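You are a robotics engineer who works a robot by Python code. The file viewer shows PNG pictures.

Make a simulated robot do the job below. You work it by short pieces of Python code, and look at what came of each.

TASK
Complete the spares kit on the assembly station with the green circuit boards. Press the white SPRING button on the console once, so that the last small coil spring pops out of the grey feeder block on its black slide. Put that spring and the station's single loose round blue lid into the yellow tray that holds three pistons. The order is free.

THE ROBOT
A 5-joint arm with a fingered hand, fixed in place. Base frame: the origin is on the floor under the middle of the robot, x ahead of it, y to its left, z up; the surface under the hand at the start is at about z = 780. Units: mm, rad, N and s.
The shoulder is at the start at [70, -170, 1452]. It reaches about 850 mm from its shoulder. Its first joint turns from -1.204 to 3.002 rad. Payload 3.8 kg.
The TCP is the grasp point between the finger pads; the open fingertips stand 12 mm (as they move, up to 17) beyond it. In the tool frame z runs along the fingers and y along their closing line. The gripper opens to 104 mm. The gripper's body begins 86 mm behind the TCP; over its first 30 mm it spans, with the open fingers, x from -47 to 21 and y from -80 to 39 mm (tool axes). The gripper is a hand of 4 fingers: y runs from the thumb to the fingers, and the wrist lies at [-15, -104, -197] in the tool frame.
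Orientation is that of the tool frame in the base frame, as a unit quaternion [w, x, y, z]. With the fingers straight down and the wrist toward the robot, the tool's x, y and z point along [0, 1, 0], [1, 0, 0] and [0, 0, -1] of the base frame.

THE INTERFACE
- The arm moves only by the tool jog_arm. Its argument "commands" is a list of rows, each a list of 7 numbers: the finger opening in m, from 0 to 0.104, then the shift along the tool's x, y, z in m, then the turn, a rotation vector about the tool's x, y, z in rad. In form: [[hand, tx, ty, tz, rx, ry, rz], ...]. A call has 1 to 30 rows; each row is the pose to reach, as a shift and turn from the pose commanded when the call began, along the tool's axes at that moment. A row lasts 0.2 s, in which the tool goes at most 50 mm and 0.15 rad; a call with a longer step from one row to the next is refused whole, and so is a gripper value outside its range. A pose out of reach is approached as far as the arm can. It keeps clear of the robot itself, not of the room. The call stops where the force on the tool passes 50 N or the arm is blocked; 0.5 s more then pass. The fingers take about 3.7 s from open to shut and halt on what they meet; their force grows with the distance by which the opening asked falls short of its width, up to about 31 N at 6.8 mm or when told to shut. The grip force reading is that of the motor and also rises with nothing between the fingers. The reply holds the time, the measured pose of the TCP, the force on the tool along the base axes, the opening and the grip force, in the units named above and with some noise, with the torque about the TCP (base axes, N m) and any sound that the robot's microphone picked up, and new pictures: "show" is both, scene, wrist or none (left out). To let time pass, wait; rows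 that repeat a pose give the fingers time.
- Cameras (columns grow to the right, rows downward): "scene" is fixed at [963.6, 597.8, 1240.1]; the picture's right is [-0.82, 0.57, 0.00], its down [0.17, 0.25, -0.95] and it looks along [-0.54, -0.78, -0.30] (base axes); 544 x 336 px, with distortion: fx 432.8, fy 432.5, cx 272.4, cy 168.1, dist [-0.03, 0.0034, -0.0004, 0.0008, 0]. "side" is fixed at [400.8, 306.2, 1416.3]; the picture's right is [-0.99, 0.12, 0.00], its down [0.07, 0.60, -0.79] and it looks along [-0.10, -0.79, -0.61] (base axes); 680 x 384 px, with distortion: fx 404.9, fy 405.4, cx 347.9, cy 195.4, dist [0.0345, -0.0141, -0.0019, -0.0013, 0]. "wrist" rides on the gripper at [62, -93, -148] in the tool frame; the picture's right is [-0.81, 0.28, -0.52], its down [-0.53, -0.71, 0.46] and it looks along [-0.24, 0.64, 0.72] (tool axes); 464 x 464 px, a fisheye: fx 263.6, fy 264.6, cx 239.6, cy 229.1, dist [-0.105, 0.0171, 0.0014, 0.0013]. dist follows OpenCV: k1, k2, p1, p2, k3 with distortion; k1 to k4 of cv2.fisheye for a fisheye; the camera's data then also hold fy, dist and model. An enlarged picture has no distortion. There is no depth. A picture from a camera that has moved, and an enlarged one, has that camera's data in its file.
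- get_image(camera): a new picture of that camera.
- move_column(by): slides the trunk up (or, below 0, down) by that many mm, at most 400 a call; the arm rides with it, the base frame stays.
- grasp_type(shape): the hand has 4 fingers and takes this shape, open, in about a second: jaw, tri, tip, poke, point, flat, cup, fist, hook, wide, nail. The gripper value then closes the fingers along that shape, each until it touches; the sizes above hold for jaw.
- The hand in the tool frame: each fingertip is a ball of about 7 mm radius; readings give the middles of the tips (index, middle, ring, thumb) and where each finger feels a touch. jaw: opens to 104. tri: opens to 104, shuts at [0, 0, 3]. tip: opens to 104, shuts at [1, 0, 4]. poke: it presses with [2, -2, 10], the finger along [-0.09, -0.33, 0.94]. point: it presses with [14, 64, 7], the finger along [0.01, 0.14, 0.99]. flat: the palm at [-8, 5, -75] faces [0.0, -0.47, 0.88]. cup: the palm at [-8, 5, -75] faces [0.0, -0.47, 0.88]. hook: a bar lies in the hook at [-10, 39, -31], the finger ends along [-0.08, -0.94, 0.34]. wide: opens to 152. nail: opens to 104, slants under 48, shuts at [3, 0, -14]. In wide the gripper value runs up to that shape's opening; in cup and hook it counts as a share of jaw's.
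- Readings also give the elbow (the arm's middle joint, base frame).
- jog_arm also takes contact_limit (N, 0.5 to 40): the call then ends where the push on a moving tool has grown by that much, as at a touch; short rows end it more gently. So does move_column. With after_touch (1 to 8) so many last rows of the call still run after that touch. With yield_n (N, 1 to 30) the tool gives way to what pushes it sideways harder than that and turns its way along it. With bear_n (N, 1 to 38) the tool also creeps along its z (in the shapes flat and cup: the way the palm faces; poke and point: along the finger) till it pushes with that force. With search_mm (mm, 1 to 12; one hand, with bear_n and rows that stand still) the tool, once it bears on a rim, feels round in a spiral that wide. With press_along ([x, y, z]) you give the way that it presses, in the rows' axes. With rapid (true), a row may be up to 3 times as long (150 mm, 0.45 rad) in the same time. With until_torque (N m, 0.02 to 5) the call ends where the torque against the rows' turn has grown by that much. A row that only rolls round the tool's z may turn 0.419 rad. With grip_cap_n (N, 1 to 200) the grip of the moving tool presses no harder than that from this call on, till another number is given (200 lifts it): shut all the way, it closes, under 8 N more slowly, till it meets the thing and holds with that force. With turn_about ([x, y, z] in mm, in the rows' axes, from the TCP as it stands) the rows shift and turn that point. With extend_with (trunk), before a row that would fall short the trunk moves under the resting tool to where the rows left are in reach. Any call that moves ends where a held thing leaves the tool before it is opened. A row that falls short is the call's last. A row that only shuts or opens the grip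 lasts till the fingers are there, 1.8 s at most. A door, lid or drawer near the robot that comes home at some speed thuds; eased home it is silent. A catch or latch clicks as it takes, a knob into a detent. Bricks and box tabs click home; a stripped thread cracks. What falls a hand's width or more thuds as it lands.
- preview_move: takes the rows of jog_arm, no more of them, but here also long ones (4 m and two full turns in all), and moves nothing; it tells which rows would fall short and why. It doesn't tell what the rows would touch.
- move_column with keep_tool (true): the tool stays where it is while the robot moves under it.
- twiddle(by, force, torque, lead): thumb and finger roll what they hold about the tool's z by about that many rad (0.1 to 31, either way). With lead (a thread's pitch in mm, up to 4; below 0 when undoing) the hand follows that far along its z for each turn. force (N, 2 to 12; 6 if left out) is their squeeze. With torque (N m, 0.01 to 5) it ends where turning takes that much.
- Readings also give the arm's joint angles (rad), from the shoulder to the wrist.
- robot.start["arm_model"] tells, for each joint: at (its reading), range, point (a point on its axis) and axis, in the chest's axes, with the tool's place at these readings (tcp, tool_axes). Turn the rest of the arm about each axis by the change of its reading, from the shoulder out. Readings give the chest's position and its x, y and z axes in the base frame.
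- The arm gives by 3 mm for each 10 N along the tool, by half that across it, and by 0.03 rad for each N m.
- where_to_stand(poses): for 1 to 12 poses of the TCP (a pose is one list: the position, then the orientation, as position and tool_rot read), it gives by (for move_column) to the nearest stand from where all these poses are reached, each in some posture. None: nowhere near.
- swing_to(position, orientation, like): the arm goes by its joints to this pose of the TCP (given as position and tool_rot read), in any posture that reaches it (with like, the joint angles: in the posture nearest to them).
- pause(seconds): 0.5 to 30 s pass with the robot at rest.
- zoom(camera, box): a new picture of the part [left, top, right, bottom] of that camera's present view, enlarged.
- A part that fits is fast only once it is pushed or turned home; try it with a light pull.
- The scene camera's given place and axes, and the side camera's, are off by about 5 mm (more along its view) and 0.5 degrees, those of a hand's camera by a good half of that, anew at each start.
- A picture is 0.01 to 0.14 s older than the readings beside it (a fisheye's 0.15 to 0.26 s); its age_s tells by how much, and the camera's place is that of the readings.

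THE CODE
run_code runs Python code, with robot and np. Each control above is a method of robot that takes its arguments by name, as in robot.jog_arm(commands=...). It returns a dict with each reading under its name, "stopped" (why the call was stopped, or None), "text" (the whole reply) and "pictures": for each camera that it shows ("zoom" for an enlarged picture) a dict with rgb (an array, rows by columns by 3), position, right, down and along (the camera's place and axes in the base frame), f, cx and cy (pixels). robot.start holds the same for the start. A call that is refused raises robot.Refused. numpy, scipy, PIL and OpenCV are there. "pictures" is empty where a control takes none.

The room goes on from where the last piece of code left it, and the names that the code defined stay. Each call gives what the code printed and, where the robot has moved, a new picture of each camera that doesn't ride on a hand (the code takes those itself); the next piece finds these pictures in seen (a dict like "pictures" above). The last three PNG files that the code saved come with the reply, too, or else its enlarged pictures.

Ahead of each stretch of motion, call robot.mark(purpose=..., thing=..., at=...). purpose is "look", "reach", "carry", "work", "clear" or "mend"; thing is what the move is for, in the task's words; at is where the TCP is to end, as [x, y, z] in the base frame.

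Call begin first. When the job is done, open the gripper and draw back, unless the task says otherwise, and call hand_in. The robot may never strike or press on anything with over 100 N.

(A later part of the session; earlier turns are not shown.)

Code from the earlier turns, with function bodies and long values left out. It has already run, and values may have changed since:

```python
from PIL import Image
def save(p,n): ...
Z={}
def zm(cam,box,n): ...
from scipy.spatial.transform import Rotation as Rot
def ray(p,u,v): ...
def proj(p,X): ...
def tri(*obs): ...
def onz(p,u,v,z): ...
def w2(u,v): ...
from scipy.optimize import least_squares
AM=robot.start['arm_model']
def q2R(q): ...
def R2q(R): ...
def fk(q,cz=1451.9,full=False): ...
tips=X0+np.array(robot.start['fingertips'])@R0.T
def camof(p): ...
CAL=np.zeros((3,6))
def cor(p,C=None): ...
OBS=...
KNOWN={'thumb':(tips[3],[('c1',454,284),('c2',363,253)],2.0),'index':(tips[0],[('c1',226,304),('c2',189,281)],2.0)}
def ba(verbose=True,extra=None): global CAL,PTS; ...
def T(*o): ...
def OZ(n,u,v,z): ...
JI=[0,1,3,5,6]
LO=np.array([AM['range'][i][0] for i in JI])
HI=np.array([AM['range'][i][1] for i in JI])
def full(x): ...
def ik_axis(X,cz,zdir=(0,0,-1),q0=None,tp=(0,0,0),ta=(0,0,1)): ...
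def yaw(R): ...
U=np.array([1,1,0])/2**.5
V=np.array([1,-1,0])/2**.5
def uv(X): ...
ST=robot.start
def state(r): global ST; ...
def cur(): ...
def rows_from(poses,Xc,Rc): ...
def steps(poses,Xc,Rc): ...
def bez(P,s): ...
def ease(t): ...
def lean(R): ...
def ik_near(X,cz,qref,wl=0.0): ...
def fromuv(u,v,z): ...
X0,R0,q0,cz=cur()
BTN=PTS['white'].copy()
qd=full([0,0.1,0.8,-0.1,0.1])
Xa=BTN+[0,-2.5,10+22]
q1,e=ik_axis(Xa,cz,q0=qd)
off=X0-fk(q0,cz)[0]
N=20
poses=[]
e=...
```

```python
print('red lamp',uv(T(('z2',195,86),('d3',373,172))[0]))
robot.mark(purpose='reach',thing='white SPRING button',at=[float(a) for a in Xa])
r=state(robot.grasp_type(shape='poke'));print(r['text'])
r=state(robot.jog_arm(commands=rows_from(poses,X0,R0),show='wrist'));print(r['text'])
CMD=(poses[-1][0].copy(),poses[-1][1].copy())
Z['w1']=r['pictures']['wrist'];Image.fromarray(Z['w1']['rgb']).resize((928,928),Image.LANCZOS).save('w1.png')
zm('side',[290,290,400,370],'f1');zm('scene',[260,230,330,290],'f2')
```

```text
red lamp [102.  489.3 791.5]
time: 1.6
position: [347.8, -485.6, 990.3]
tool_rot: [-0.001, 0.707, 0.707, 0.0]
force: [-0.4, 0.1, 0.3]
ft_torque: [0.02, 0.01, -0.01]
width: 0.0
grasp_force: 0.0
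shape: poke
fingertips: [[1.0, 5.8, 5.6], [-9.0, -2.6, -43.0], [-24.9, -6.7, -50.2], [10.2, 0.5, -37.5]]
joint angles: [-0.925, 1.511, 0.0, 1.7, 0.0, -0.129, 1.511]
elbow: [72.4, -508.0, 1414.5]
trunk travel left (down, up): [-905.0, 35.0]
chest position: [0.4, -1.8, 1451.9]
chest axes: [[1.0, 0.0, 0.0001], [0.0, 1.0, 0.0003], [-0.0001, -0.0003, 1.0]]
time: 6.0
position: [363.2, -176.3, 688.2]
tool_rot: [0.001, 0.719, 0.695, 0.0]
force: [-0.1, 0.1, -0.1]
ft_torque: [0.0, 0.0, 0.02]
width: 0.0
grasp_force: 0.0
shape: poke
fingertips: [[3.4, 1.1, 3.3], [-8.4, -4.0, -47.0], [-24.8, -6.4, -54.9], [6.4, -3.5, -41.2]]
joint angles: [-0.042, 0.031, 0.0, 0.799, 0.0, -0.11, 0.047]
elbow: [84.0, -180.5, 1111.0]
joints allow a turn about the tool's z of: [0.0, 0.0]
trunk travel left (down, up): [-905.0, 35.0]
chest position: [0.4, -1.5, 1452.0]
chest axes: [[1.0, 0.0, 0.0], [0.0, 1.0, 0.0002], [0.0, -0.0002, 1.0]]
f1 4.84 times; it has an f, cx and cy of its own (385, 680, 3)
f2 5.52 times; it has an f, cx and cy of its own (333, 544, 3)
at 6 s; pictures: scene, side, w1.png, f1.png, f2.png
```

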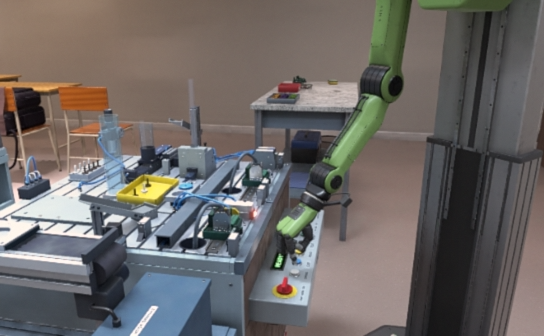

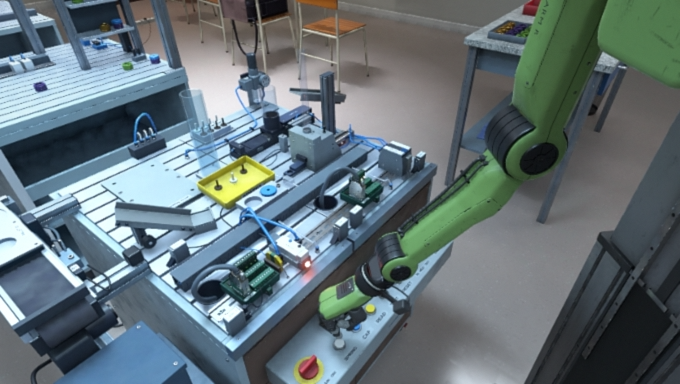

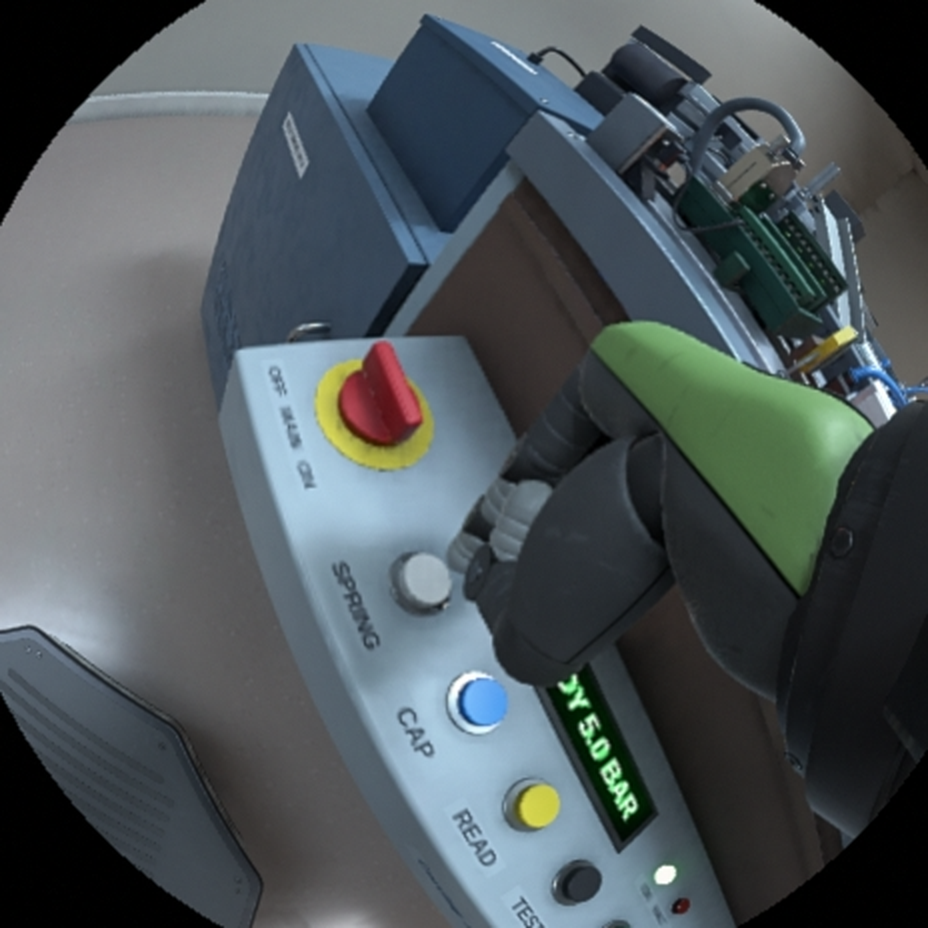

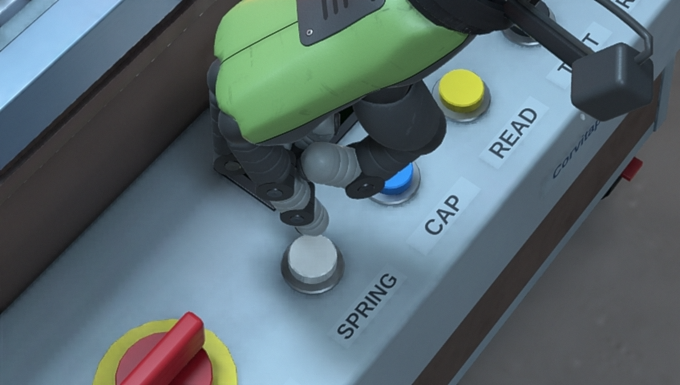

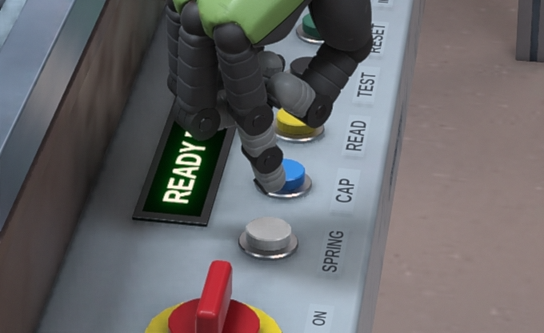

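```python
zm('wrist',[170,255,350,460],'g1')
zm('side',[255,110,355,190],'g2')
Xc,Rc,q,cz=cur();tip=Xc+Rc@np.array(ST['fingertips'][0]);print(tip)
for n in('f1','f2','g1'): print(n,proj(cor(Z[n]),[tip,PTS['white'],PTS['blue'],PTS['yellow'],PTS['black']]).round(1))
```

```text
g1 1.14 times; it has an f, cx and cy of its own (464, 464, 3)
g2 4.83 times; it has an f, cx and cy of its own (385, 680, 3)
[ 364.41933965 -172.94403627  684.89686236]
f1 [[310.7 214.8]
 [312.1 254. ]
 [390.  167.6]
 [461.1  87.7]
 [527.3  13.4]]
f2 [[268.2 172.4]
 [267.6 228.2]
 [283.3 169.3]
 [297.1 115.4]
 [309.7  66. ]]
g1 [[171.2  25.1]
 [149.2  39.3]
 [182.9 123.2]
 [222.3 220. ]
 [268.8 334.4]]
at 6 s; pictures: g1.png, g2.png
```

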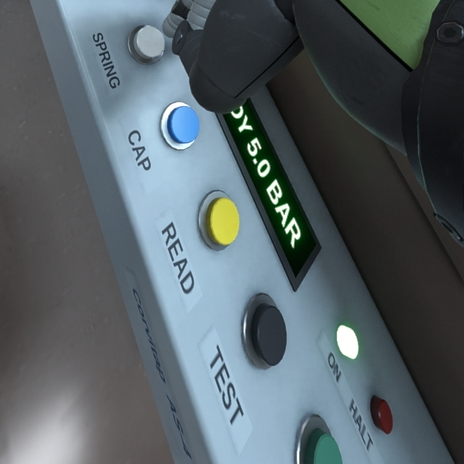

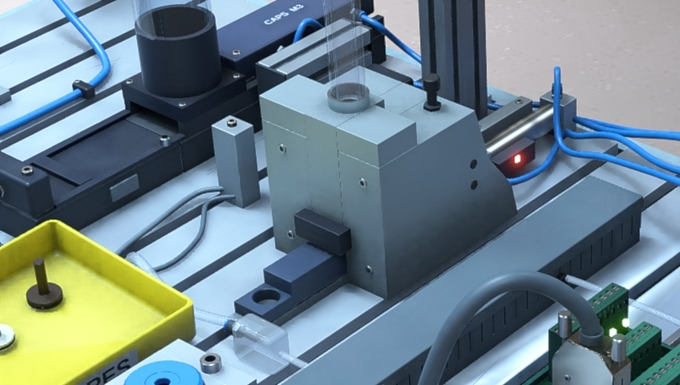

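```python
OBS['white'].append(('g1',150.5,42));OBS['blue'].append(('g1',185,123.5));OBS['yellow'].append(('g1',225,220.5));OBS['black'].append(('g1',271.5,335.5))
robot.mark(purpose='work',thing='white SPRING button',at=[363.5,-176,662])
zs=[5,10,15,19,21,22.5,24,25.5,27,28.5,30,-10]
r=state(robot.jog_arm(commands=[[0.104,0,0,z/1000,0,0,0] for z in zs],contact_limit=8,after_touch=1));print(r['text'])
zm('side',[255,110,355,190],'h1');zm('side',[290,280,400,370],'h2');zm('scene',[160,150,230,200],'h3')
```

```text
time: 9.4
position: [364.2, -175.7, 706.5]
tool_rot: [0.002, 0.719, 0.695, 0.0]
force: [-0.3, 0.4, 0.1]
ft_torque: [-0.06, 0.01, 0.02]
width: 0.0
grasp_force: 0.1
shape: poke
fingertips: [[2.2, 1.9, 3.2], [-8.4, -4.0, -47.0], [-24.8, -6.4, -54.9], [6.4, -3.5, -41.2]]
joint angles: [-0.106, 0.035, 0.0, 0.963, 0.0, -0.211, 0.051]
elbow: [65.2, -180.6, 1115.1]
joints allow a turn about the tool's z of: [0.0, 0.0]
a touch in row 10; it went on from row 12
trunk travel left (down, up): [-905.0, 35.0]
chest position: [0.6, -1.4, 1452.0]
chest axes: [[1.0, 0.0001, -0.0001], [-0.0001, 1.0, 0.0001], [0.0001, -0.0001, 1.0]]
heard: click
h1 4.83 times; it has an f, cx and cy of its own (385, 680, 3)
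h2 4.31 times; it has an f, cx and cy of its own (385, 680, 3)
h3 6.63 times; it has an f, cx and cy of its own (333, 544, 3)
at 9 s; pictures: scene, side, h1.png, h2.png, h3.png
```

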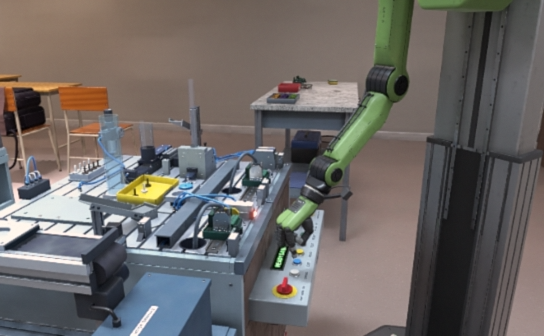

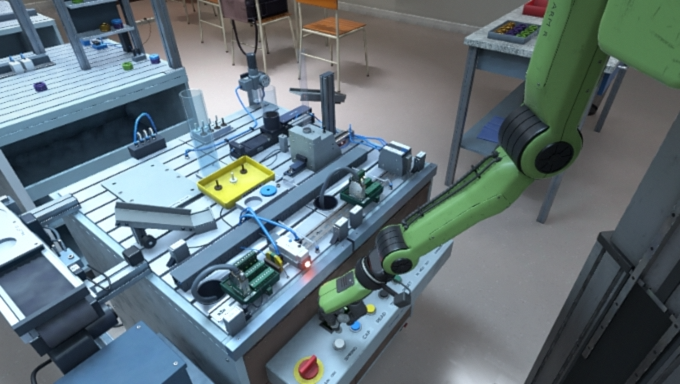

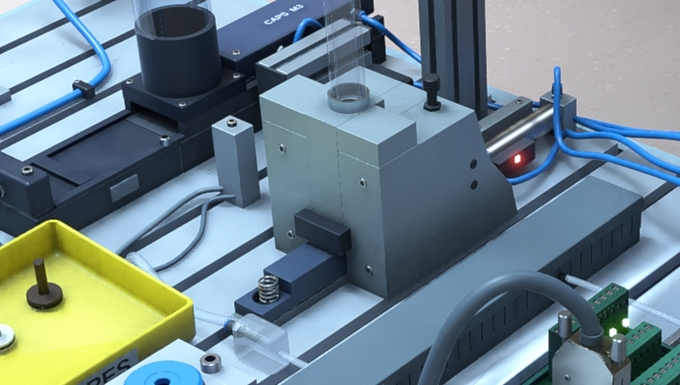

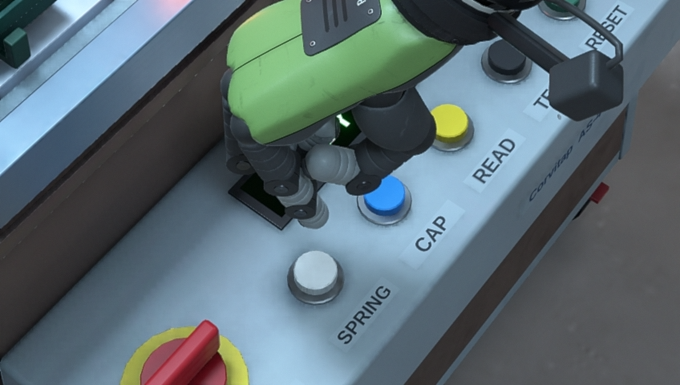

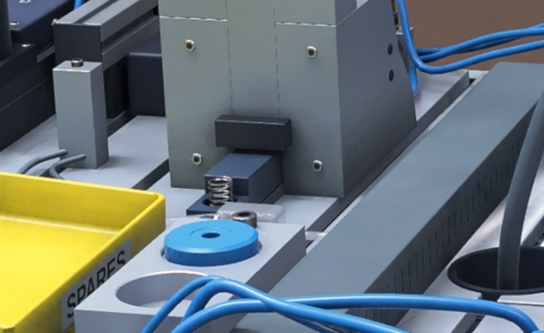

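```python
ba(False)
def crop(n,box,k,out):
    p=Z[n];l,t,r_,b=box
    im=Image.fromarray(p['rgb']).crop(box).resize(((r_-l)*k,(b-t)*k),Image.BICUBIC)
    q=dict(p);q['rgb']=np.array(im);q['f']=p['f']*k
    if 'fy' in p:q['fy']=p['fy']*k
    q['cx']=(p['cx']-l+.5)*k-.5;q['cy']=(p['cy']-t+.5)*k-.5;Z[out]=q;im.save(out+'.png')
zm('side',[270,152,320,187],'i1');zm('scene',[175,168,210,194],'i2');zm('side',[245,172,295,207],'i3')
print(CAL.round(4),{k:PTS[k].round(1) for k in('pocket','lid','fbot','white')})
```

```text
i1 11.01 times; it has an f, cx and cy of its own (385, 680, 3)
i2 12.76 times; it has an f, cx and cy of its own (333, 544, 3)
i3 11.01 times; it has an f, cx and cy of its own (385, 680, 3)
[[-6.5760e-01  3.2210e-01 -4.3750e-01 -4.7000e-03 -3.5000e-03  5.0000e-04]
 [ 1.3470e-01  1.0328e+00  4.4061e+00  2.7000e-03 -1.3000e-03 -1.6000e-03]
 [-8.6120e-01 -1.1220e-01  5.6255e+00 -1.0000e-03  1.9000e-03 -2.3000e-03]] {'pocket': array([ 451.9, -619.5,  791.9]), 'lid': array([ 502.9, -509.6,  817.6]), 'fbot': array([ 383.8, -627.5,  778.6]), 'white': array([ 363.9, -173.8,  656.6])}
at 9 s; pictures: i1.png, i2.png, i3.png
```

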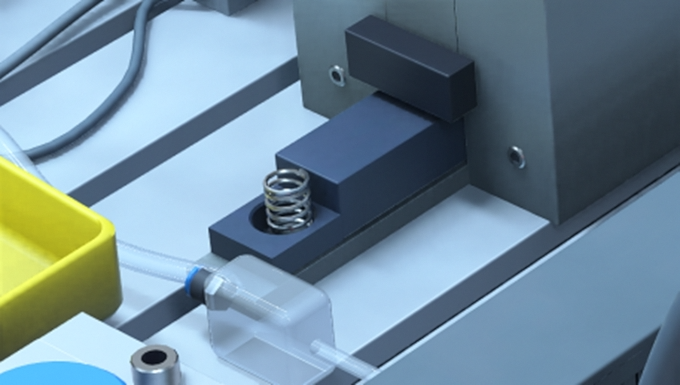

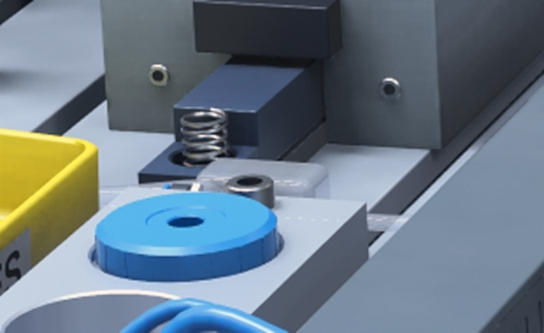

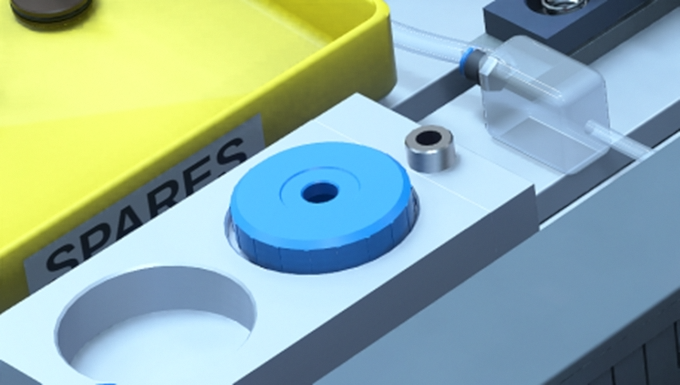

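```python
M={}
for k,o in {'spring_top':[('i1',287,181),('i2',204,116)],
'step_far':[('i1',276,153),('i2',174,106)],'step_near':[('i1',338,183),('i2',257,112)],
'low_far':[('i1',209,227),('i2',138,174)],'step_near_bot':[('i1',340,214),('i2',257,146)],
'guard_near_top':[('i1',449,76),('i2',327,6)],'guard_near_bot':[('i1',450,123),('i2',327,58)],
'blk_corner':[('i3',534,183),('i2',366,202)],'lid':[('i3',320,192),('i2',185,221)],'screw':[('i3',429,137),('i2',250,181)],
}.items():
    X,e=T(*o);M[k]=X;print(k,X,e,uv(X))
d=lambda n,X:(np.array(X)-Z[n]['position'])@Z[n]['along']/Z[n]['f']
print('spring dia',46*d('i1',M['spring_top']),48*d('i2',M['spring_top']),'lid dia',181*d('i3',M['lid']),183*d('i2',M['lid']))
zb=M['blk_corner'][2]
for k,p in {'blk far':(357,93),'empty L':(55,335),'empty R':(257,312),'lid pocket L':(224,222),'lid pocket R':(420,205)}.items(): print(k,uv(OZ('i3',*p,zb)))
for k,p in {'clear top far':(243,254),'clear top near':(330,295),'clr':(206,285)}.items(): print(k,uv(OZ('i1',*p,796)))
print('clear bottom',uv(OZ('i1',214,355,779)),uv(OZ('i1',335,372,779)))
def Ryaw(deg):
    a=np.radians(deg);y=np.array([np.cos(a),np.sin(a),0]);z=np.array([0,0,-1.]);return np.c_[np.cross(y,z),y,z]
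def ik_pose(X,Rd,cz,q0,w=(100,100,100),tp=(0,0,0)):
    def r(x):
        P,R=fk(full(x),cz);return np.r_[10*(P+R@np.array(tp)-X),np.array(w)*Rot.from_matrix(Rd.T@R).as_rotvec()]
    s=least_squares(r,np.clip(np.array(q0)[JI],LO+1e-3,HI-1e-3),bounds=(LO,HI));q=full(s.x);P,R=fk(q,cz)
    return q,np.linalg.norm(P+R@np.array(tp)-X),np.degrees(Rot.from_matrix(Rd.T@R).as_rotvec())
QD=full([.4,.6,.7,-.9,1.1]);QO=full([-1.1,2,1.3,0,2.3])
for c in (1420,1400,1380,1350,1320,1300,1250,1200,1150,1100):
    for nm,qq in (('down',QD),('out',QO)):
        q,e,rv=ik_pose(np.array([450,-621,803]),Ryaw(-45),c,qq)
        print(c,nm,round(e,1),rv.round(1),q[JI].round(2))
```

```text
spring_top [ 450.1 -620.8  801.7] [0.2, 0.2] [-120.7  757.2  801.7]
step_far [ 452.6 -633.7  801.4] [0.1, 0.1] [-128.1  768.1  801.4]
step_near [ 437.4 -618.3  801.3] [0.2, 0.2] [-127.9  746.5  801.3]
low_far [ 470.  -617.1  791.8] [0.1, 0.1] [-104.   768.7  791.8]
step_near_bot [ 437.8 -618.3  792.3] [0.0, 0.0] [-127.6  746.8  792.3]
guard_near_top [ 408.5 -637.3  818.5] [0.1, 0.1] [-161.8  739.5  818.5]
guard_near_bot [ 409.2 -637.2  804.8] [0.2, 0.2] [-161.2  739.9  804.8]
blk_corner [ 456.  -516.   811.3] [0.1, 0.1] [-42.4 687.3 811.3]
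lid [ 503.  -509.6  817.9] [0.0, 0.0] [ -4.7 716.  817.9]
screw [ 479.1 -528.   817.5] [0.1, 0.1] [-34.6 712.1 817.5]
spring dia 11.34491201579077 11.878786612576064 lid dia 40.475409757082296 41.28541976600986
blk far [-42.1 744.9 811.3]
empty L [ 61.  730.2 811.3]
empty R [ 28.4 701.6 811.3]
lid pocket L [ 10.7 731.9 811.3]
lid pocket R [-20.7 701.8 811.3]
clear top far [-96.9 749.3 796. ]
clear top near [-97.5 720.5 796. ]
clr [-82.1 746.9 796. ]
clear bottom [-78.5 743.  779. ] [-91.6 715.  779. ]
1420 down 5.1 [-11.5  -5.4  -2.9] [ 0.46  0.6   0.19 -0.02  0.61]
1420 out 190.4 [ 4.  11.9  8.7] [-1.15  1.78  1.5  -0.28  2.71]
1400 down 0.0 [-6.4 -6.3  4.4] [ 0.37  0.62  0.47 -0.37  0.74]
1400 out 172.7 [ 3.4 11.4  7.9] [-1.15  1.8   1.49 -0.28  2.71]
1380 down 0.0 [-7.8 -6.4  4.6] [ 0.25  0.65  0.71 -0.5   0.82]
1380 out 155.1 [ 2.8 11.   7.1] [-1.15  1.82  1.49 -0.28  2.71]
1350 down 0.0 [-9.6 -6.8  4.8] [ 0.15  0.7   0.93 -0.62  0.89]
1350 out 128.8 [ 1.9 10.2  5.9] [-1.15  1.84  1.47 -0.28  2.71]
1320 down 0.0 [-11.4  -7.2   5.1] [ 0.07  0.74  1.09 -0.72  0.95]
1320 out 102.7 [0.8 9.4 4.7] [-1.15  1.87  1.46 -0.28  2.71]
1300 down 0.0 [-12.6  -7.4   5.3] [ 0.03  0.78  1.18 -0.77  1.  ]
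1300 out 85.4 [0.1 8.8 3.9] [-1.15  1.88  1.45 -0.28  2.71]
1250 down 0.0 [-16.3  -7.7   5.5] [-0.06  0.88  1.38 -0.88  1.11]
1250 out 42.6 [-2.   7.2  1.8] [-1.15  1.93  1.42 -0.28  2.7 ]
1200 down 0.1 [-21.9  -3.5   3. ] [-0.23  1.06  1.55 -0.83  1.35]
1200 out 0.7 [-4.1  4.  -2.5] [-1.15  1.97  1.38 -0.26  2.64]
1150 down 0.2 [-20.1   1.2  -1.4] [-0.8   1.68  1.63 -0.68  2.19]
1150 out 0.2 [  7.2  16.  -11.3] [-0.99  1.87  1.14  0.33  2.52]
1100 down 0.1 [ -9.9 -24.5  15. ] [ 0.25  0.93  1.57 -1.59  0.78]
1100 out 0.2 [ 18.4  18.7 -13.7] [-1.05  1.96  0.89  0.76  2.64]
at 9 s; pictures: none, as the robot has not moved
```

```python
zm('side',[192,150,282,210],'j1');zm('scene',[112,165,186,212],'j2')
for name,X in {'spring':[450,-621,803],'lid':[503,-510,821],'trayS':fromuv(-45,800,800),'trayL':fromuv(-15,808,805),'trayL2':fromuv(30,805,805)}.items():
    for c in (1400,1380,1360,1340,1320):
        q,e=ik_axis(np.array(X),c,zdir=V,ta=(0,1,0),q0=QD);P,R=fk(q,c)
        q2,e2=ik_axis(np.array(X),c,q0=QD)
        print(name,c,round(e,1),np.degrees(Rot.from_matrix(Ryaw(-45).T@R).as_rotvec()).round(1),q[JI].round(2),'| vertical',round(e2,1),round(yaw(fk(q2,c)[1])))
o,dd=ray(cor(Z['e3']),226,46);t=(np.array([397.3,-673.6])-o[:2])@dd[:2]/(dd[:2]@dd[:2]);print('tube top',o+t*dd)
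```

```text
j1 6.44 times; it has an f, cx and cy of its own (385, 680, 3)
j2 7.04 times; it has an f, cx and cy of its own (333, 544, 3)
spring 1400 2.0 [ -0.1 -13.4  -0. ] [ 0.58  0.6   0.18 -0.36  0.47] | vertical 2.6 -67
spring 1380 0.0 [  0. -16.   0.] [ 0.41  0.62  0.55 -0.61  0.54] | vertical 0.0 -74
spring 1360 0.0 [  0.  -17.9   0. ] [ 0.35  0.64  0.72 -0.74  0.56] | vertical 0.0 -79
spring 1340 0.0 [  0.  -19.7   0. ] [ 0.31  0.66  0.84 -0.84  0.56] | vertical 0.0 -84
spring 1320 0.0 [  0.  -21.4   0. ] [ 0.28  0.68  0.94 -0.93  0.56] | vertical 0.0 -89
lid 1400 0.0 [ 0.  -5.8  0. ] [ 0.3   0.51  0.9  -0.78  0.7 ] | vertical 0.0 -54
lid 1380 0.0 [ 0.  -7.2  0. ] [ 0.28  0.52  1.   -0.88  0.7 ] | vertical 0.0 -57
lid 1360 0.0 [ 0.  -8.6  0. ] [ 0.26  0.54  1.09 -0.97  0.7 ] | vertical 0.0 -59
lid 1340 0.0 [  0. -10.   0.] [ 0.25  0.55  1.17 -1.05  0.69] | vertical 0.0 -62
lid 1320 0.0 [  0.  -11.3   0. ] [ 0.25  0.57  1.24 -1.13  0.68] | vertical 0.0 -65
trayS 1400 35.0 [-2.  -6.8  0.1] [ 0.67  0.55  0.18 -0.37  0.51] | vertical 34.3 -55
trayS 1380 23.6 [-1.5 -7.6  0. ] [ 0.7   0.56  0.18 -0.4   0.48] | vertical 22.9 -57
trayS 1360 12.8 [-0.9 -8.5  0. ] [ 0.73  0.56  0.18 -0.44  0.45] | vertical 12.0 -58
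trayS 1340 2.5 [-0.2 -9.2  0. ] [ 0.77  0.57  0.18 -0.48  0.42] | vertical 1.8 -59
trayS 1320 0.0 [  0.  -11.8   0. ] [ 0.63  0.59  0.49 -0.7   0.46] | vertical 0.0 -64
trayL 1400 39.5 [-2.3 -4.4  0.1] [ 0.7   0.52  0.18 -0.37  0.52] | vertical 38.8 -52
trayL 1380 28.3 [-1.8 -5.2  0.1] [ 0.73  0.53  0.18 -0.41  0.5 ] | vertical 27.6 -53
trayL 1360 17.7 [-1.2 -6.   0.1] [ 0.77  0.54  0.18 -0.45  0.47] | vertical 16.9 -54
trayL 1340 7.7 [-0.6 -6.7  0. ] [ 0.8   0.55  0.17 -0.49  0.44] | vertical 6.7 -55
trayL 1320 0.0 [ 0.  -8.4  0. ] [ 0.75  0.56  0.33 -0.62  0.44] | vertical 0.0 -58
trayL2 1400 40.8 [-2.4 -0.4  0.2] [ 0.73  0.48  0.18 -0.37  0.57] | vertical 40.6 -47
trayL2 1380 29.6 [-1.9 -1.2  0.2] [ 0.76  0.49  0.18 -0.4   0.54] | vertical 29.3 -47
trayL2 1360 19.1 [-1.3 -2.   0.1] [ 0.79  0.5   0.18 -0.44  0.51] | vertical 18.5 -48
trayL2 1340 9.0 [-0.7 -2.8  0.1] [ 0.83  0.5   0.17 -0.49  0.49] | vertical 8.3 -49
trayL2 1320 0.0 [ 0.  -3.9  0. ] [ 0.82  0.51  0.25 -0.58  0.47] | vertical 0.0 -51
tube top [ 397.28656186 -673.59402414 1098.5362048 ]
at 9 s; pictures: j1.png, j2.png
```

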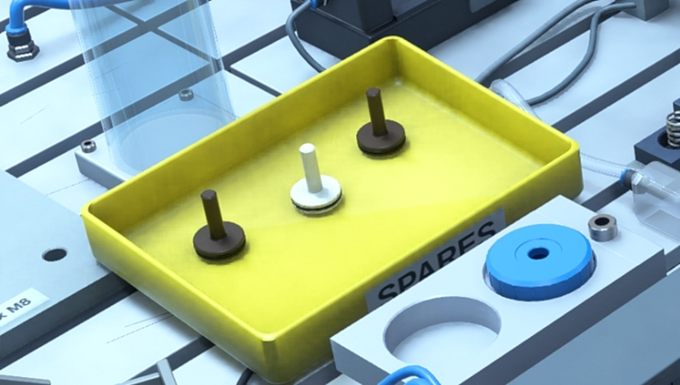

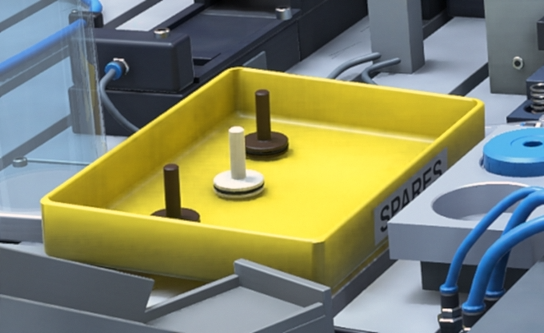

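```python
for k,o in {'tA':[('j1',84,210),('j2',44,199)],'tB':[('j1',393,37),('j2',235,68)],'tC':[('j1',577,145),('j2',482,101)],'tD':[('j1',268,337),('j2',318,240)],
 'p1':[('j1',208,193),('j2',171,166)],'p2':[('j1',307,147),('j2',236,129)],'p3':[('j1',373,91),('j2',262,92)],
 'p2b':[('j1',316,190),('j2',238.5,179)],'p3b':[('j1',381,134),('j2',265,139)],'floorB':[('j1',398,78),('j2',238,110)]}.items():
    X,e=T(*o);M[k]=X;print(k,X,e,uv(X))
print('piston base dia',52*d('j1',M['p2']))
Xc,Rc,qc,cz=cur()
CZ=1345.
Xh=fromuv(-105,750,862)      # hover after the trunk has come down
qh,e=ik_axis(Xh,CZ,zdir=V,ta=(0,1,0),q0=QD);Ph,Rh=fk(qh,CZ);print(qh,e,np.degrees(Rot.from_matrix(Ryaw(-45).T@Rh).as_rotvec()))
Xe=Xh+[0,0,cz-CZ];off=Xc-fk(qc,cz)[0];print('off',off)
N=24;poses=[]
for i in range(1,N+1):
    s=ease(i/N);X=bez([Xc,Xc+[-10,10,200],fromuv(90,420,1000),fromuv(-40,620,985),Xe],s)
    q=ik_near(X-off*(1-s),cz,qc+(qh-qc)*s,wl=25*(1-s)**2);P,R,J=fk(q,cz,True)
    poses.append((X,R,max(0.026,0.104-0.078*i/18)));print(uv(X),round(lean(R)),round(yaw(R)),q[JI].round(2),uv(J[5]))
print(steps(poses,Xc,Rc))
print(robot.preview_move(commands=rows_from(poses,Xc,Rc))['text'])
```

```text
tA [ 682.8 -565.6  814.3] [0.6, 0.6] [ 82.9 882.8 814.3]
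tB [ 570.6 -673.6  818. ] [0.1, 0.1] [-72.8 879.8 818. ]
tC [ 491.  -591.5  810.8] [0.2, 0.2] [-71.1 765.4 810.8]
tD [ 603.4 -484.1  806.5] [0.1, 0.1] [ 84.4 769.  806.5]
p1 [ 633.6 -563.9  818.8] [0.1, 0.1] [ 49.3 846.8 818.8]
p2 [ 598.1 -591.   819.4] [0.0, 0.0] [  5.  840.8 819.4]
p3 [ 574.6 -626.9  820.9] [0.0, 0.0] [-37.  849.6 820.9]
p2b [ 598.5 -592.5  797. ] [0.0, 0.0] [  4.2 842.2 797. ]
p3b [ 574.9 -627.2  799.5] [0.2, 0.2] [-37.  850.  799.5]
floorB [ 571.5 -671.3  799. ] [0.6, 0.6] [-70.6 878.8 799. ]
piston base dia 20.96289763356729
[ 0.2498756   0.70021162  0.          1.12046494  0.         -1.10239628
  0.56545959] 6.000000025882247e-06 [ 2.26147286e-06 -2.28131119e+01  4.56262191e-07]
off [0.21528844 3.44020418 0.08743282]
[133.3 381.5 710.5] 0 -2 [-0.12  0.04  0.99 -0.23  0.06] [ 48.6 316.4 907.3]
[133.2 380.8 722. ] 1 -2 [-0.15  0.04  1.08 -0.27  0.06] [ 47.1 314.6 917.7]
[132.8 380.1 739.7] 2 -3 [-0.2   0.04  1.19 -0.32  0.07] [ 44.8 312.1 933.8]
[131.8 379.9 762.3] 3 -3 [-0.25  0.04  1.32 -0.38  0.08] [ 41.4 309.5 954.3]
[129.8 380.9 788.2] 4 -3 [-0.31  0.05  1.46 -0.44  0.1 ] [ 36.7 307.4 977.7]
[126.4 383.7 815.9] 5 -4 [-0.36  0.07  1.59 -0.5   0.12] [  30.3  306.4 1002.3]
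[121.2 389.3 844.1] 7 -4 [-0.4   0.09  1.71 -0.54  0.15] [  21.8  307.  1026.5]
[113.7 398.2 871.3] 9 -5 [-0.44  0.13  1.81 -0.57  0.2 ] [  11.1  310.  1049.1]
[103.7 411.1 896.5] 11 -4 [-0.47  0.2   1.89 -0.59  0.24] [  -1.6  316.7 1069.3]
[ 91.2 428.2 918.8] 13 -3 [-0.49  0.28  1.95 -0.6   0.28] [ -15.1  328.  1087.7]
[ 76.1 449.7 937.6] 14 -1 [-0.49  0.37  2.   -0.64  0.32] [ -26.3  344.5 1105.7]
[ 58.8 475.1 952.6] 15 1 [-0.48  0.47  2.03 -0.73  0.34] [ -31.2  365.2 1124.6]
[ 39.8 504.  963.8] 16 0 [-0.43  0.54  2.03 -0.86  0.36] [ -27.9  388.9 1142.4]
[ 19.6 535.3 971.5] 19 -5 [-0.35  0.59  2.   -1.02  0.37] [ -19.   416.5 1156. ]
[ -1.  568.  976.1] 22 -11 [-0.25  0.61  1.93 -1.17  0.38] [  -7.5  450.  1165. ]
[-21.1 600.8 978.2] 25 -20 [-0.12  0.62  1.81 -1.3   0.39] [   3.8  490.7 1170.4]
[-40.  632.4 978.4] 28 -29 [-0.    0.62  1.66 -1.38  0.41] [   9.4  534.2 1172.4]
[-57.1 661.6 977.3] 28 -35 [ 0.09  0.64  1.52 -1.38  0.44] [   5.2  570.5 1171.2]
[-71.8 687.6 975.5] 28 -39 [ 0.14  0.66  1.4  -1.33  0.47] [  -5.   596.9 1168.3]
[-83.8 709.5 973.5] 26 -41 [ 0.18  0.67  1.3  -1.27  0.5 ] [ -16.5  615.9 1164.8]
[-93.2 726.9 971.7] 25 -43 [ 0.21  0.68  1.23 -1.2   0.53] [ -27.   629.4 1161.6]
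[-99.7 739.6 970.3] 24 -44 [ 0.23  0.69  1.17 -1.15  0.55] [ -35.2  638.5 1159. ]
[-103.7  747.4  969.3] 23 -45 [ 0.25  0.7   1.13 -1.11  0.56] [ -40.5  643.8 1157.3]
[-105.  750.  969.] 23 -45 [ 0.25  0.7   1.12 -1.1   0.57] [ -42.3  645.6 1156.7]
(np.float64(38.876314433621864), 0.17046811144747928)
every row is in reach
fingertips at the last pose, as now bent (base frame): [[457.0, -606.0, 964.0], [460.0, -596.0, 1014.0], [450.0, -602.0, 1028.0], [469.0, -589.0, 1003.0]]
at 9 s; pictures: scene, side
```

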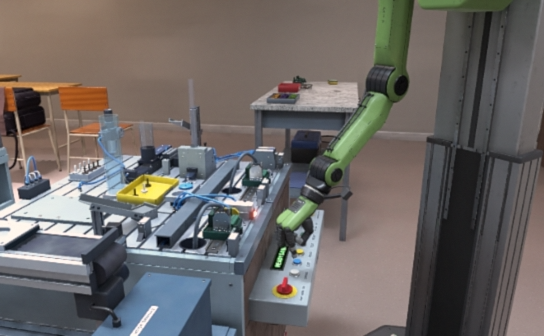

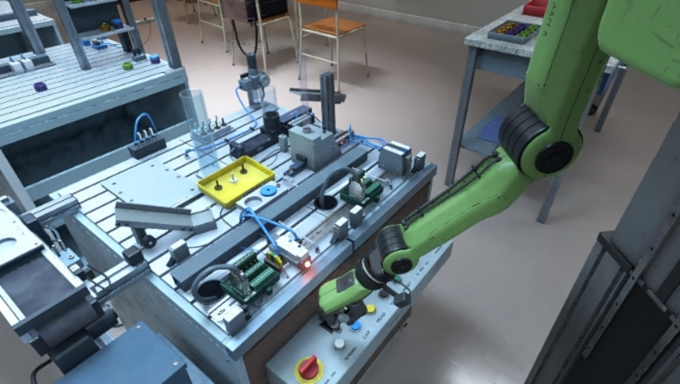

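```python
from scipy.spatial.transform import Slerp
def resample(dense,N,lin=42.,ang=0.125,prof=None):
    X=np.array([p[0] for p in dense]);Rs=Rot.from_matrix([p[1] for p in dense])
    ds=np.sqrt((np.linalg.norm(np.diff(X,axis=0),axis=1)/lin)**2+((Rs[:-1].inv()*Rs[1:]).magnitude()/ang)**2)+1e-9
    S=np.r_[0,np.cumsum(ds)];sl=Slerp(S,Rs)
    t=(np.arange(N)+.5)/N;v=np.minimum(1,np.minimum(t/.22,(1-t)/.28)) if prof is None else np.array(prof,float)
    s=np.clip(np.cumsum(v)/v.sum()*S[-1],0,S[-1])
    return [(np.array([np.interp(a,S,X[:,k]) for k in range(3)]),sl(a).as_matrix()) for a in s]
CZ=1310.
Xh=fromuv(-117,756,836)
qh,e=ik_axis(Xh-off,CZ,zdir=V,ta=(0,1,0),q0=QD);Ph,Rh=fk(qh,CZ);print(qh,e,np.degrees(Rot.from_matrix(Ryaw(-45).T@Rh).as_rotvec()))
Xe=Xh+[0,0,cz-CZ]
dense=[]
for s in np.linspace(0,1,61):
    X=bez([Xc,Xc+[-10,10,200],fromuv(90,420,985),fromuv(-30,620,980),Xe],s)
    q=ik_near(X-off,cz,qc+(qh-qc)*s,wl=8*(1-s));P,R,J=fk(q,cz,True);dense.append((X,R))
N=24;poses=[(X,R,max(0.026,0.104-0.078*(i+1)/18)) for i,(X,R) in enumerate(resample(dense,N))]
for X,R,g in poses: print(uv(X),round(lean(R)),round(yaw(R)),round(g,3),'index',uv(X+R@[5,g*500+14,10]))
print(steps(poses,Xc,Rc))
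print(robot.preview_move(commands=rows_from(poses,Xc,Rc))['text'])
```

```text
[ 0.26352645  0.72231852  0.          1.09737394  0.         -1.10327366
  0.53707638] 5.99999995522809e-06 [ 2.25628632e-06 -2.46794734e+01  4.93589457e-07]
[133.3 381.5 710. ] 1 -2 0.1 index [180.3 425.1 700.6]
[133.2 380.9 720.5] 2 -2 0.095 index [178.8 423.2 712.6]
[132.8 380.2 738.5] 4 -3 0.091 index [176.9 421.2 732.8]
[131.6 380.  764.4] 7 -3 0.087 index [174.1 419.9 761.5]
[128.6 381.8 798.7] 11 -4 0.082 index [169.4 420.6 798.9]
[121.7 388.9 840. ] 14 -4 0.078 index [160.9 426.2 843.1]
[109.8 403.9 879.6] 16 -3 0.074 index [148.  439.  884.4]
[ 93.6 426.5 911.3] 17 -1 0.069 index [131.5 458.7 915.6]
[ 76.3 451.9 932.8] 16 2 0.065 index [113.5 481.8 934.7]
[ 59.2 477.6 947.2] 16 2 0.061 index [ 94.7 506.4 945.6]
[ 42.8 502.9 957.2] 17 0 0.056 index [ 75.2 531.6 952. ]
[ 26.9 527.6 964.1] 18 -3 0.052 index [ 55.4 556.7 956. ]
[ 11.8 551.5 969.1] 21 -8 0.048 index [ 35.8 580.9 958.6]
[ -2.6 574.2 972.5] 23 -13 0.043 index [ 16.6 603.8 960.1]
[-16.4 596.1 974.9] 25 -19 0.039 index [ -1.8 625.1 961.1]
[-30.1 617.9 976.6] 27 -25 0.035 index [-20.  645.9 961.7]
[-45.3 642.2 977.8] 29 -31 0.03 index [-39.2 668.7 962.4]
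[-63.1 670.6 978.5] 29 -37 0.026 index [-59.8 695.5 963.5]
[-79.7 697.1 978.6] 29 -40 0.026 index [-77.8 722.6 964.4]
[-93.5 718.9 978.5] 28 -42 0.026 index [-92.3 744.9 965.2]
[-103.9  735.5  978.3] 26 -43 0.026 index [-103.2  761.9  965.9]
[-111.3  747.   978.1] 25 -44 0.026 index [-110.7  773.8  966.4]
[-115.6  753.7  978. ] 25 -45 0.026 index [-115.2  780.7  966.7]
[-117.  756.  978.] 25 -45 0.026 index [-116.6  783.   966.8]
(np.float64(44.04341278219073), 0.11759736593996822)
every row is in reach
fingertips at the last pose, as now bent (base frame): [[453.0, -619.0, 973.0], [457.0, -608.0, 1023.0], [447.0, -614.0, 1037.0], [466.0, -601.0, 1011.0]]
at 9 s; pictures: scene, side
```

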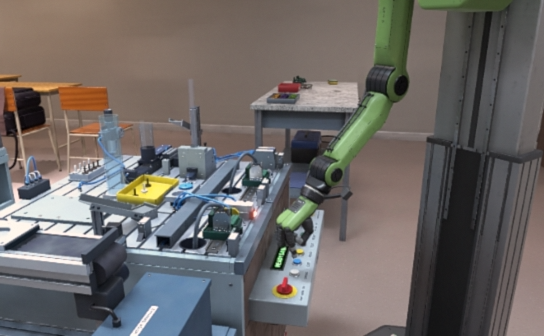

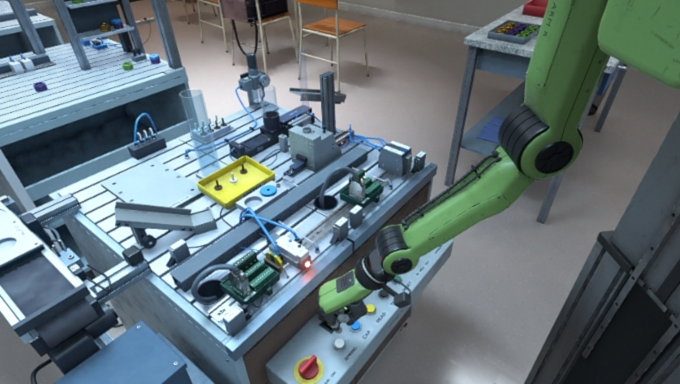

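```python
robot.mark(purpose='reach',thing='small coil spring',at=[450.3,-620.6,803])
r=state(robot.grasp_type(shape='tip'));print(r['text'])
r=state(robot.jog_arm(commands=rows_from(poses,Xc,Rc),show='wrist'));print(r['text'])
CMD=(poses[-1][0].copy(),poses[-1][1].copy());print(CMD[0],R2q(CMD[1]))
Z['w2']=r['pictures']['wrist'];crop('w2',(0,0,464,464),2,'w2x')
c=proj(cor(robot.start['pictures']['side']),r['position']);zm('side',[int(c[0]-45),int(c[1]-48),int(c[0]+55),int(c[1]+12)],'k1')
c=proj(cor(robot.start['pictures']['scene']),r['position']);zm('scene',[int(c[0]-40),int(c[1]-40),int(c[0]+40),int(c[1]+10)],'k2')
```

```text
time: 10.3
position: [364.4, -175.7, 706.4]
tool_rot: [0.002, 0.719, 0.695, 0.0]
force: [0.4, 0.3, 0.2]
ft_torque: [-0.01, -0.02, 0.02]
width: 93.2
grasp_force: 0.1
shape: tip
fingertips: [[0.3, 53.3, 4.0], [-8.4, -4.0, -47.0], [-24.8, -6.4, -54.9], [0.2, -56.8, 2.3]]
joint angles: [-0.105, 0.033, 0.0, 0.96, 0.0, -0.209, 0.051]
elbow: [65.2, -180.6, 1115.1]
trunk travel left (down, up): [-905.0, 35.0]
chest position: [0.4, -1.5, 1452.0]
chest axes: [[1.0, 0.0, 0.0001], [0.0, 1.0, 0.0001], [-0.0001, -0.0001, 1.0]]
time: 15.5
position: [451.2, -619.6, 975.2]
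tool_rot: [0.081, 0.902, 0.376, -0.198]
force: [0.8, 1.2, 0.4]
ft_torque: [0.01, 0.01, 0.0]
width: 26.4
grasp_force: 0.0
shape: tip
fingertips: [[0.1, 20.0, 3.9], [-8.4, -4.0, -47.0], [-24.8, -6.4, -54.9], [0.1, -21.0, 3.1]]
joint angles: [0.265, 0.719, 0.0, 1.089, 0.0, -1.098, 0.531]
elbow: [166.2, -391.2, 1214.1]
joints allow a turn about the tool's z of: [0.0, 0.0]
trunk travel left (down, up): [-905.0, 35.0]
chest position: [0.4, -1.9, 1452.0]
chest axes: [[1.0, 0.0, 0.0001], [0.0, 1.0, 0.0004], [-0.0001, -0.0004, 1.0]]
[ 451.84123318 -617.30421998  978.        ] [0.08178247443172446, 0.9025356951390604, 0.3738425208261115, -0.19744040999262477]
k1 6.46 times; it has an f, cx and cy of its own (385, 680, 3)
k2 6.61 times; it has an f, cx and cy of its own (333, 544, 3)
at 15 s; pictures: scene, side, w2x.png, k1.png, k2.png
```

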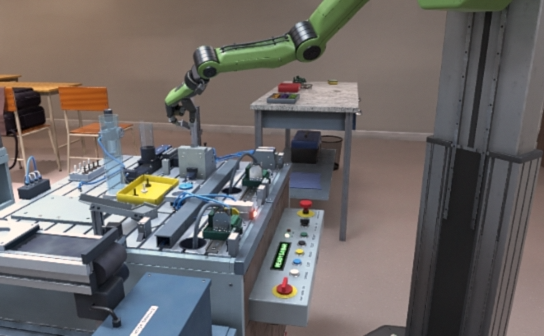

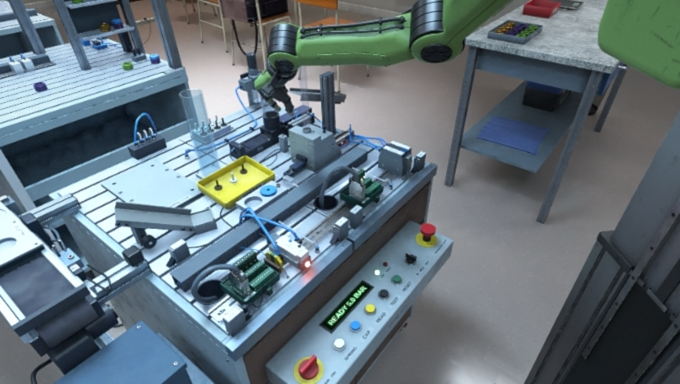

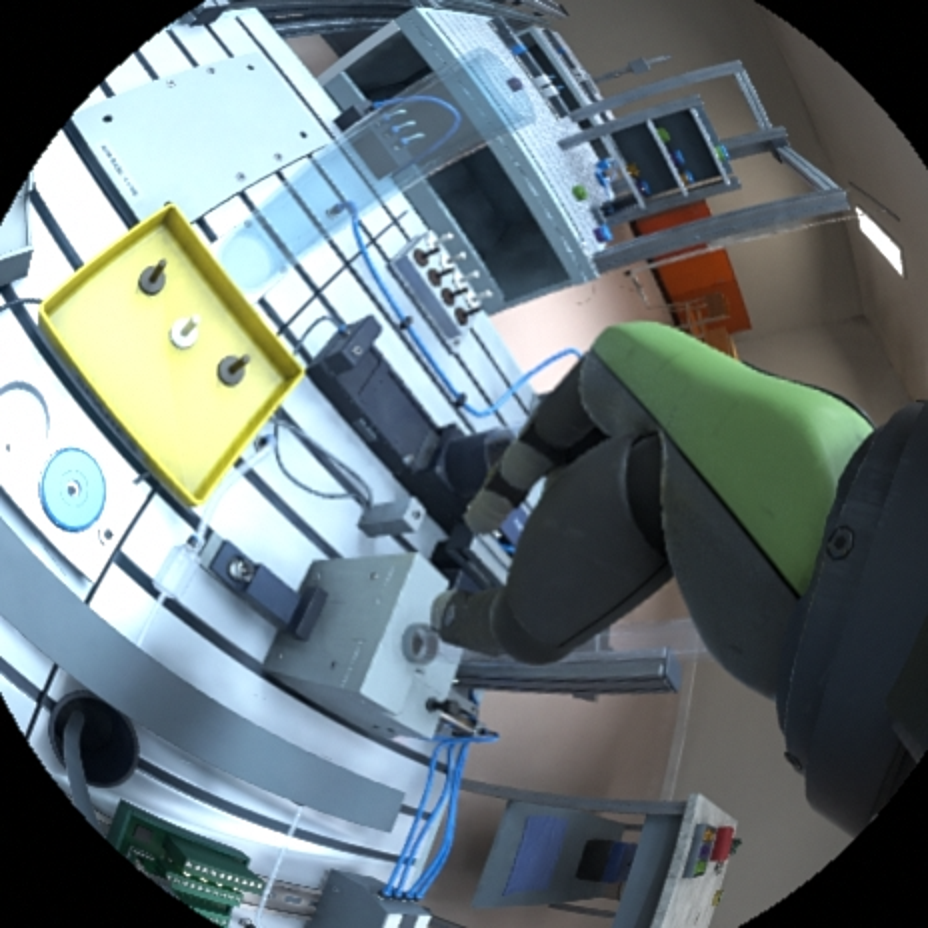

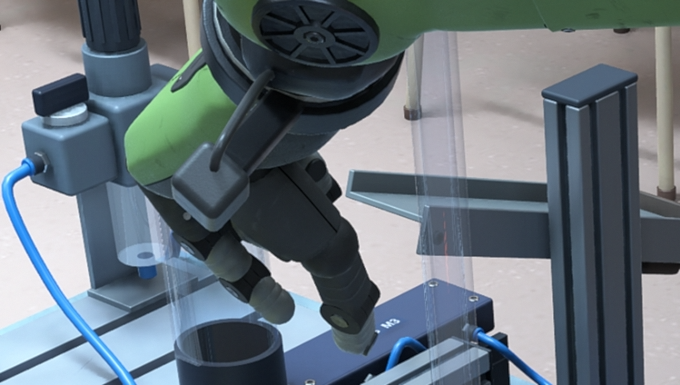

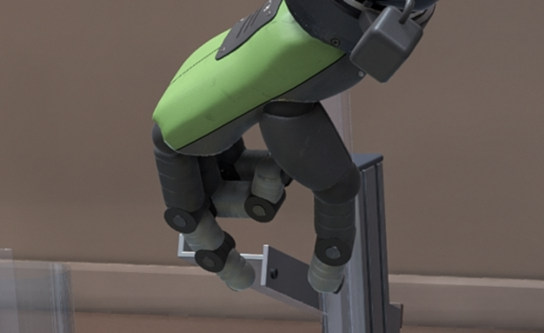

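```python
zm('wrist',[95,260,170,330],'l1');zm('wrist',[15,215,65,280],'l2');zm('wrist',[50,100,160,205],'l3')
Xc,Rc,qc,cz=cur();tp=Xc+np.array(ST['fingertips'])@Rc.T
for n in('k1','k2','w2x'): print(n,proj(cor(Z[n]),tp[[0,3]]).round(1))
print(proj(cor(Z['l1']),[M[k] for k in('spring_top','step_far','step_near','low_far','guard_near_top')]).round(1))
print(proj(cor(Z['l2']),[M[k] for k in('lid','screw')]).round(1))
print(proj(cor(Z['l3']),[M[k] for k in('p1','p2','p3','tA','tB')]).round(1))
```

```text
l1 4.20 times; it has an f, cx and cy of its own (464, 464, 3)
l2 3.36 times; it has an f, cx and cy of its own (464, 464, 3)
l3 2.14 times; it has an f, cx and cy of its own (464, 464, 3)
k1 [[275.4 303.1]
 [351.2 330.7]]
k2 [[238.1 272.3]
 [322.6 273.9]]
w2x [[488.  513.3]
 [455.4 609.2]]
[[202.8 162.3]
 [250.3 141.5]
 [198.3 216.5]
 [158.   88.3]
 [324.1 311.9]]
[[217.  198.6]
 [350.8 300.9]]
[[186.4 195.1]
 [269.1 292.5]
 [356.  354.4]
 [176.3  93.5]
 [435.2 375.5]]
at 15 s; pictures: l1.png, l2.png, l3.png
```

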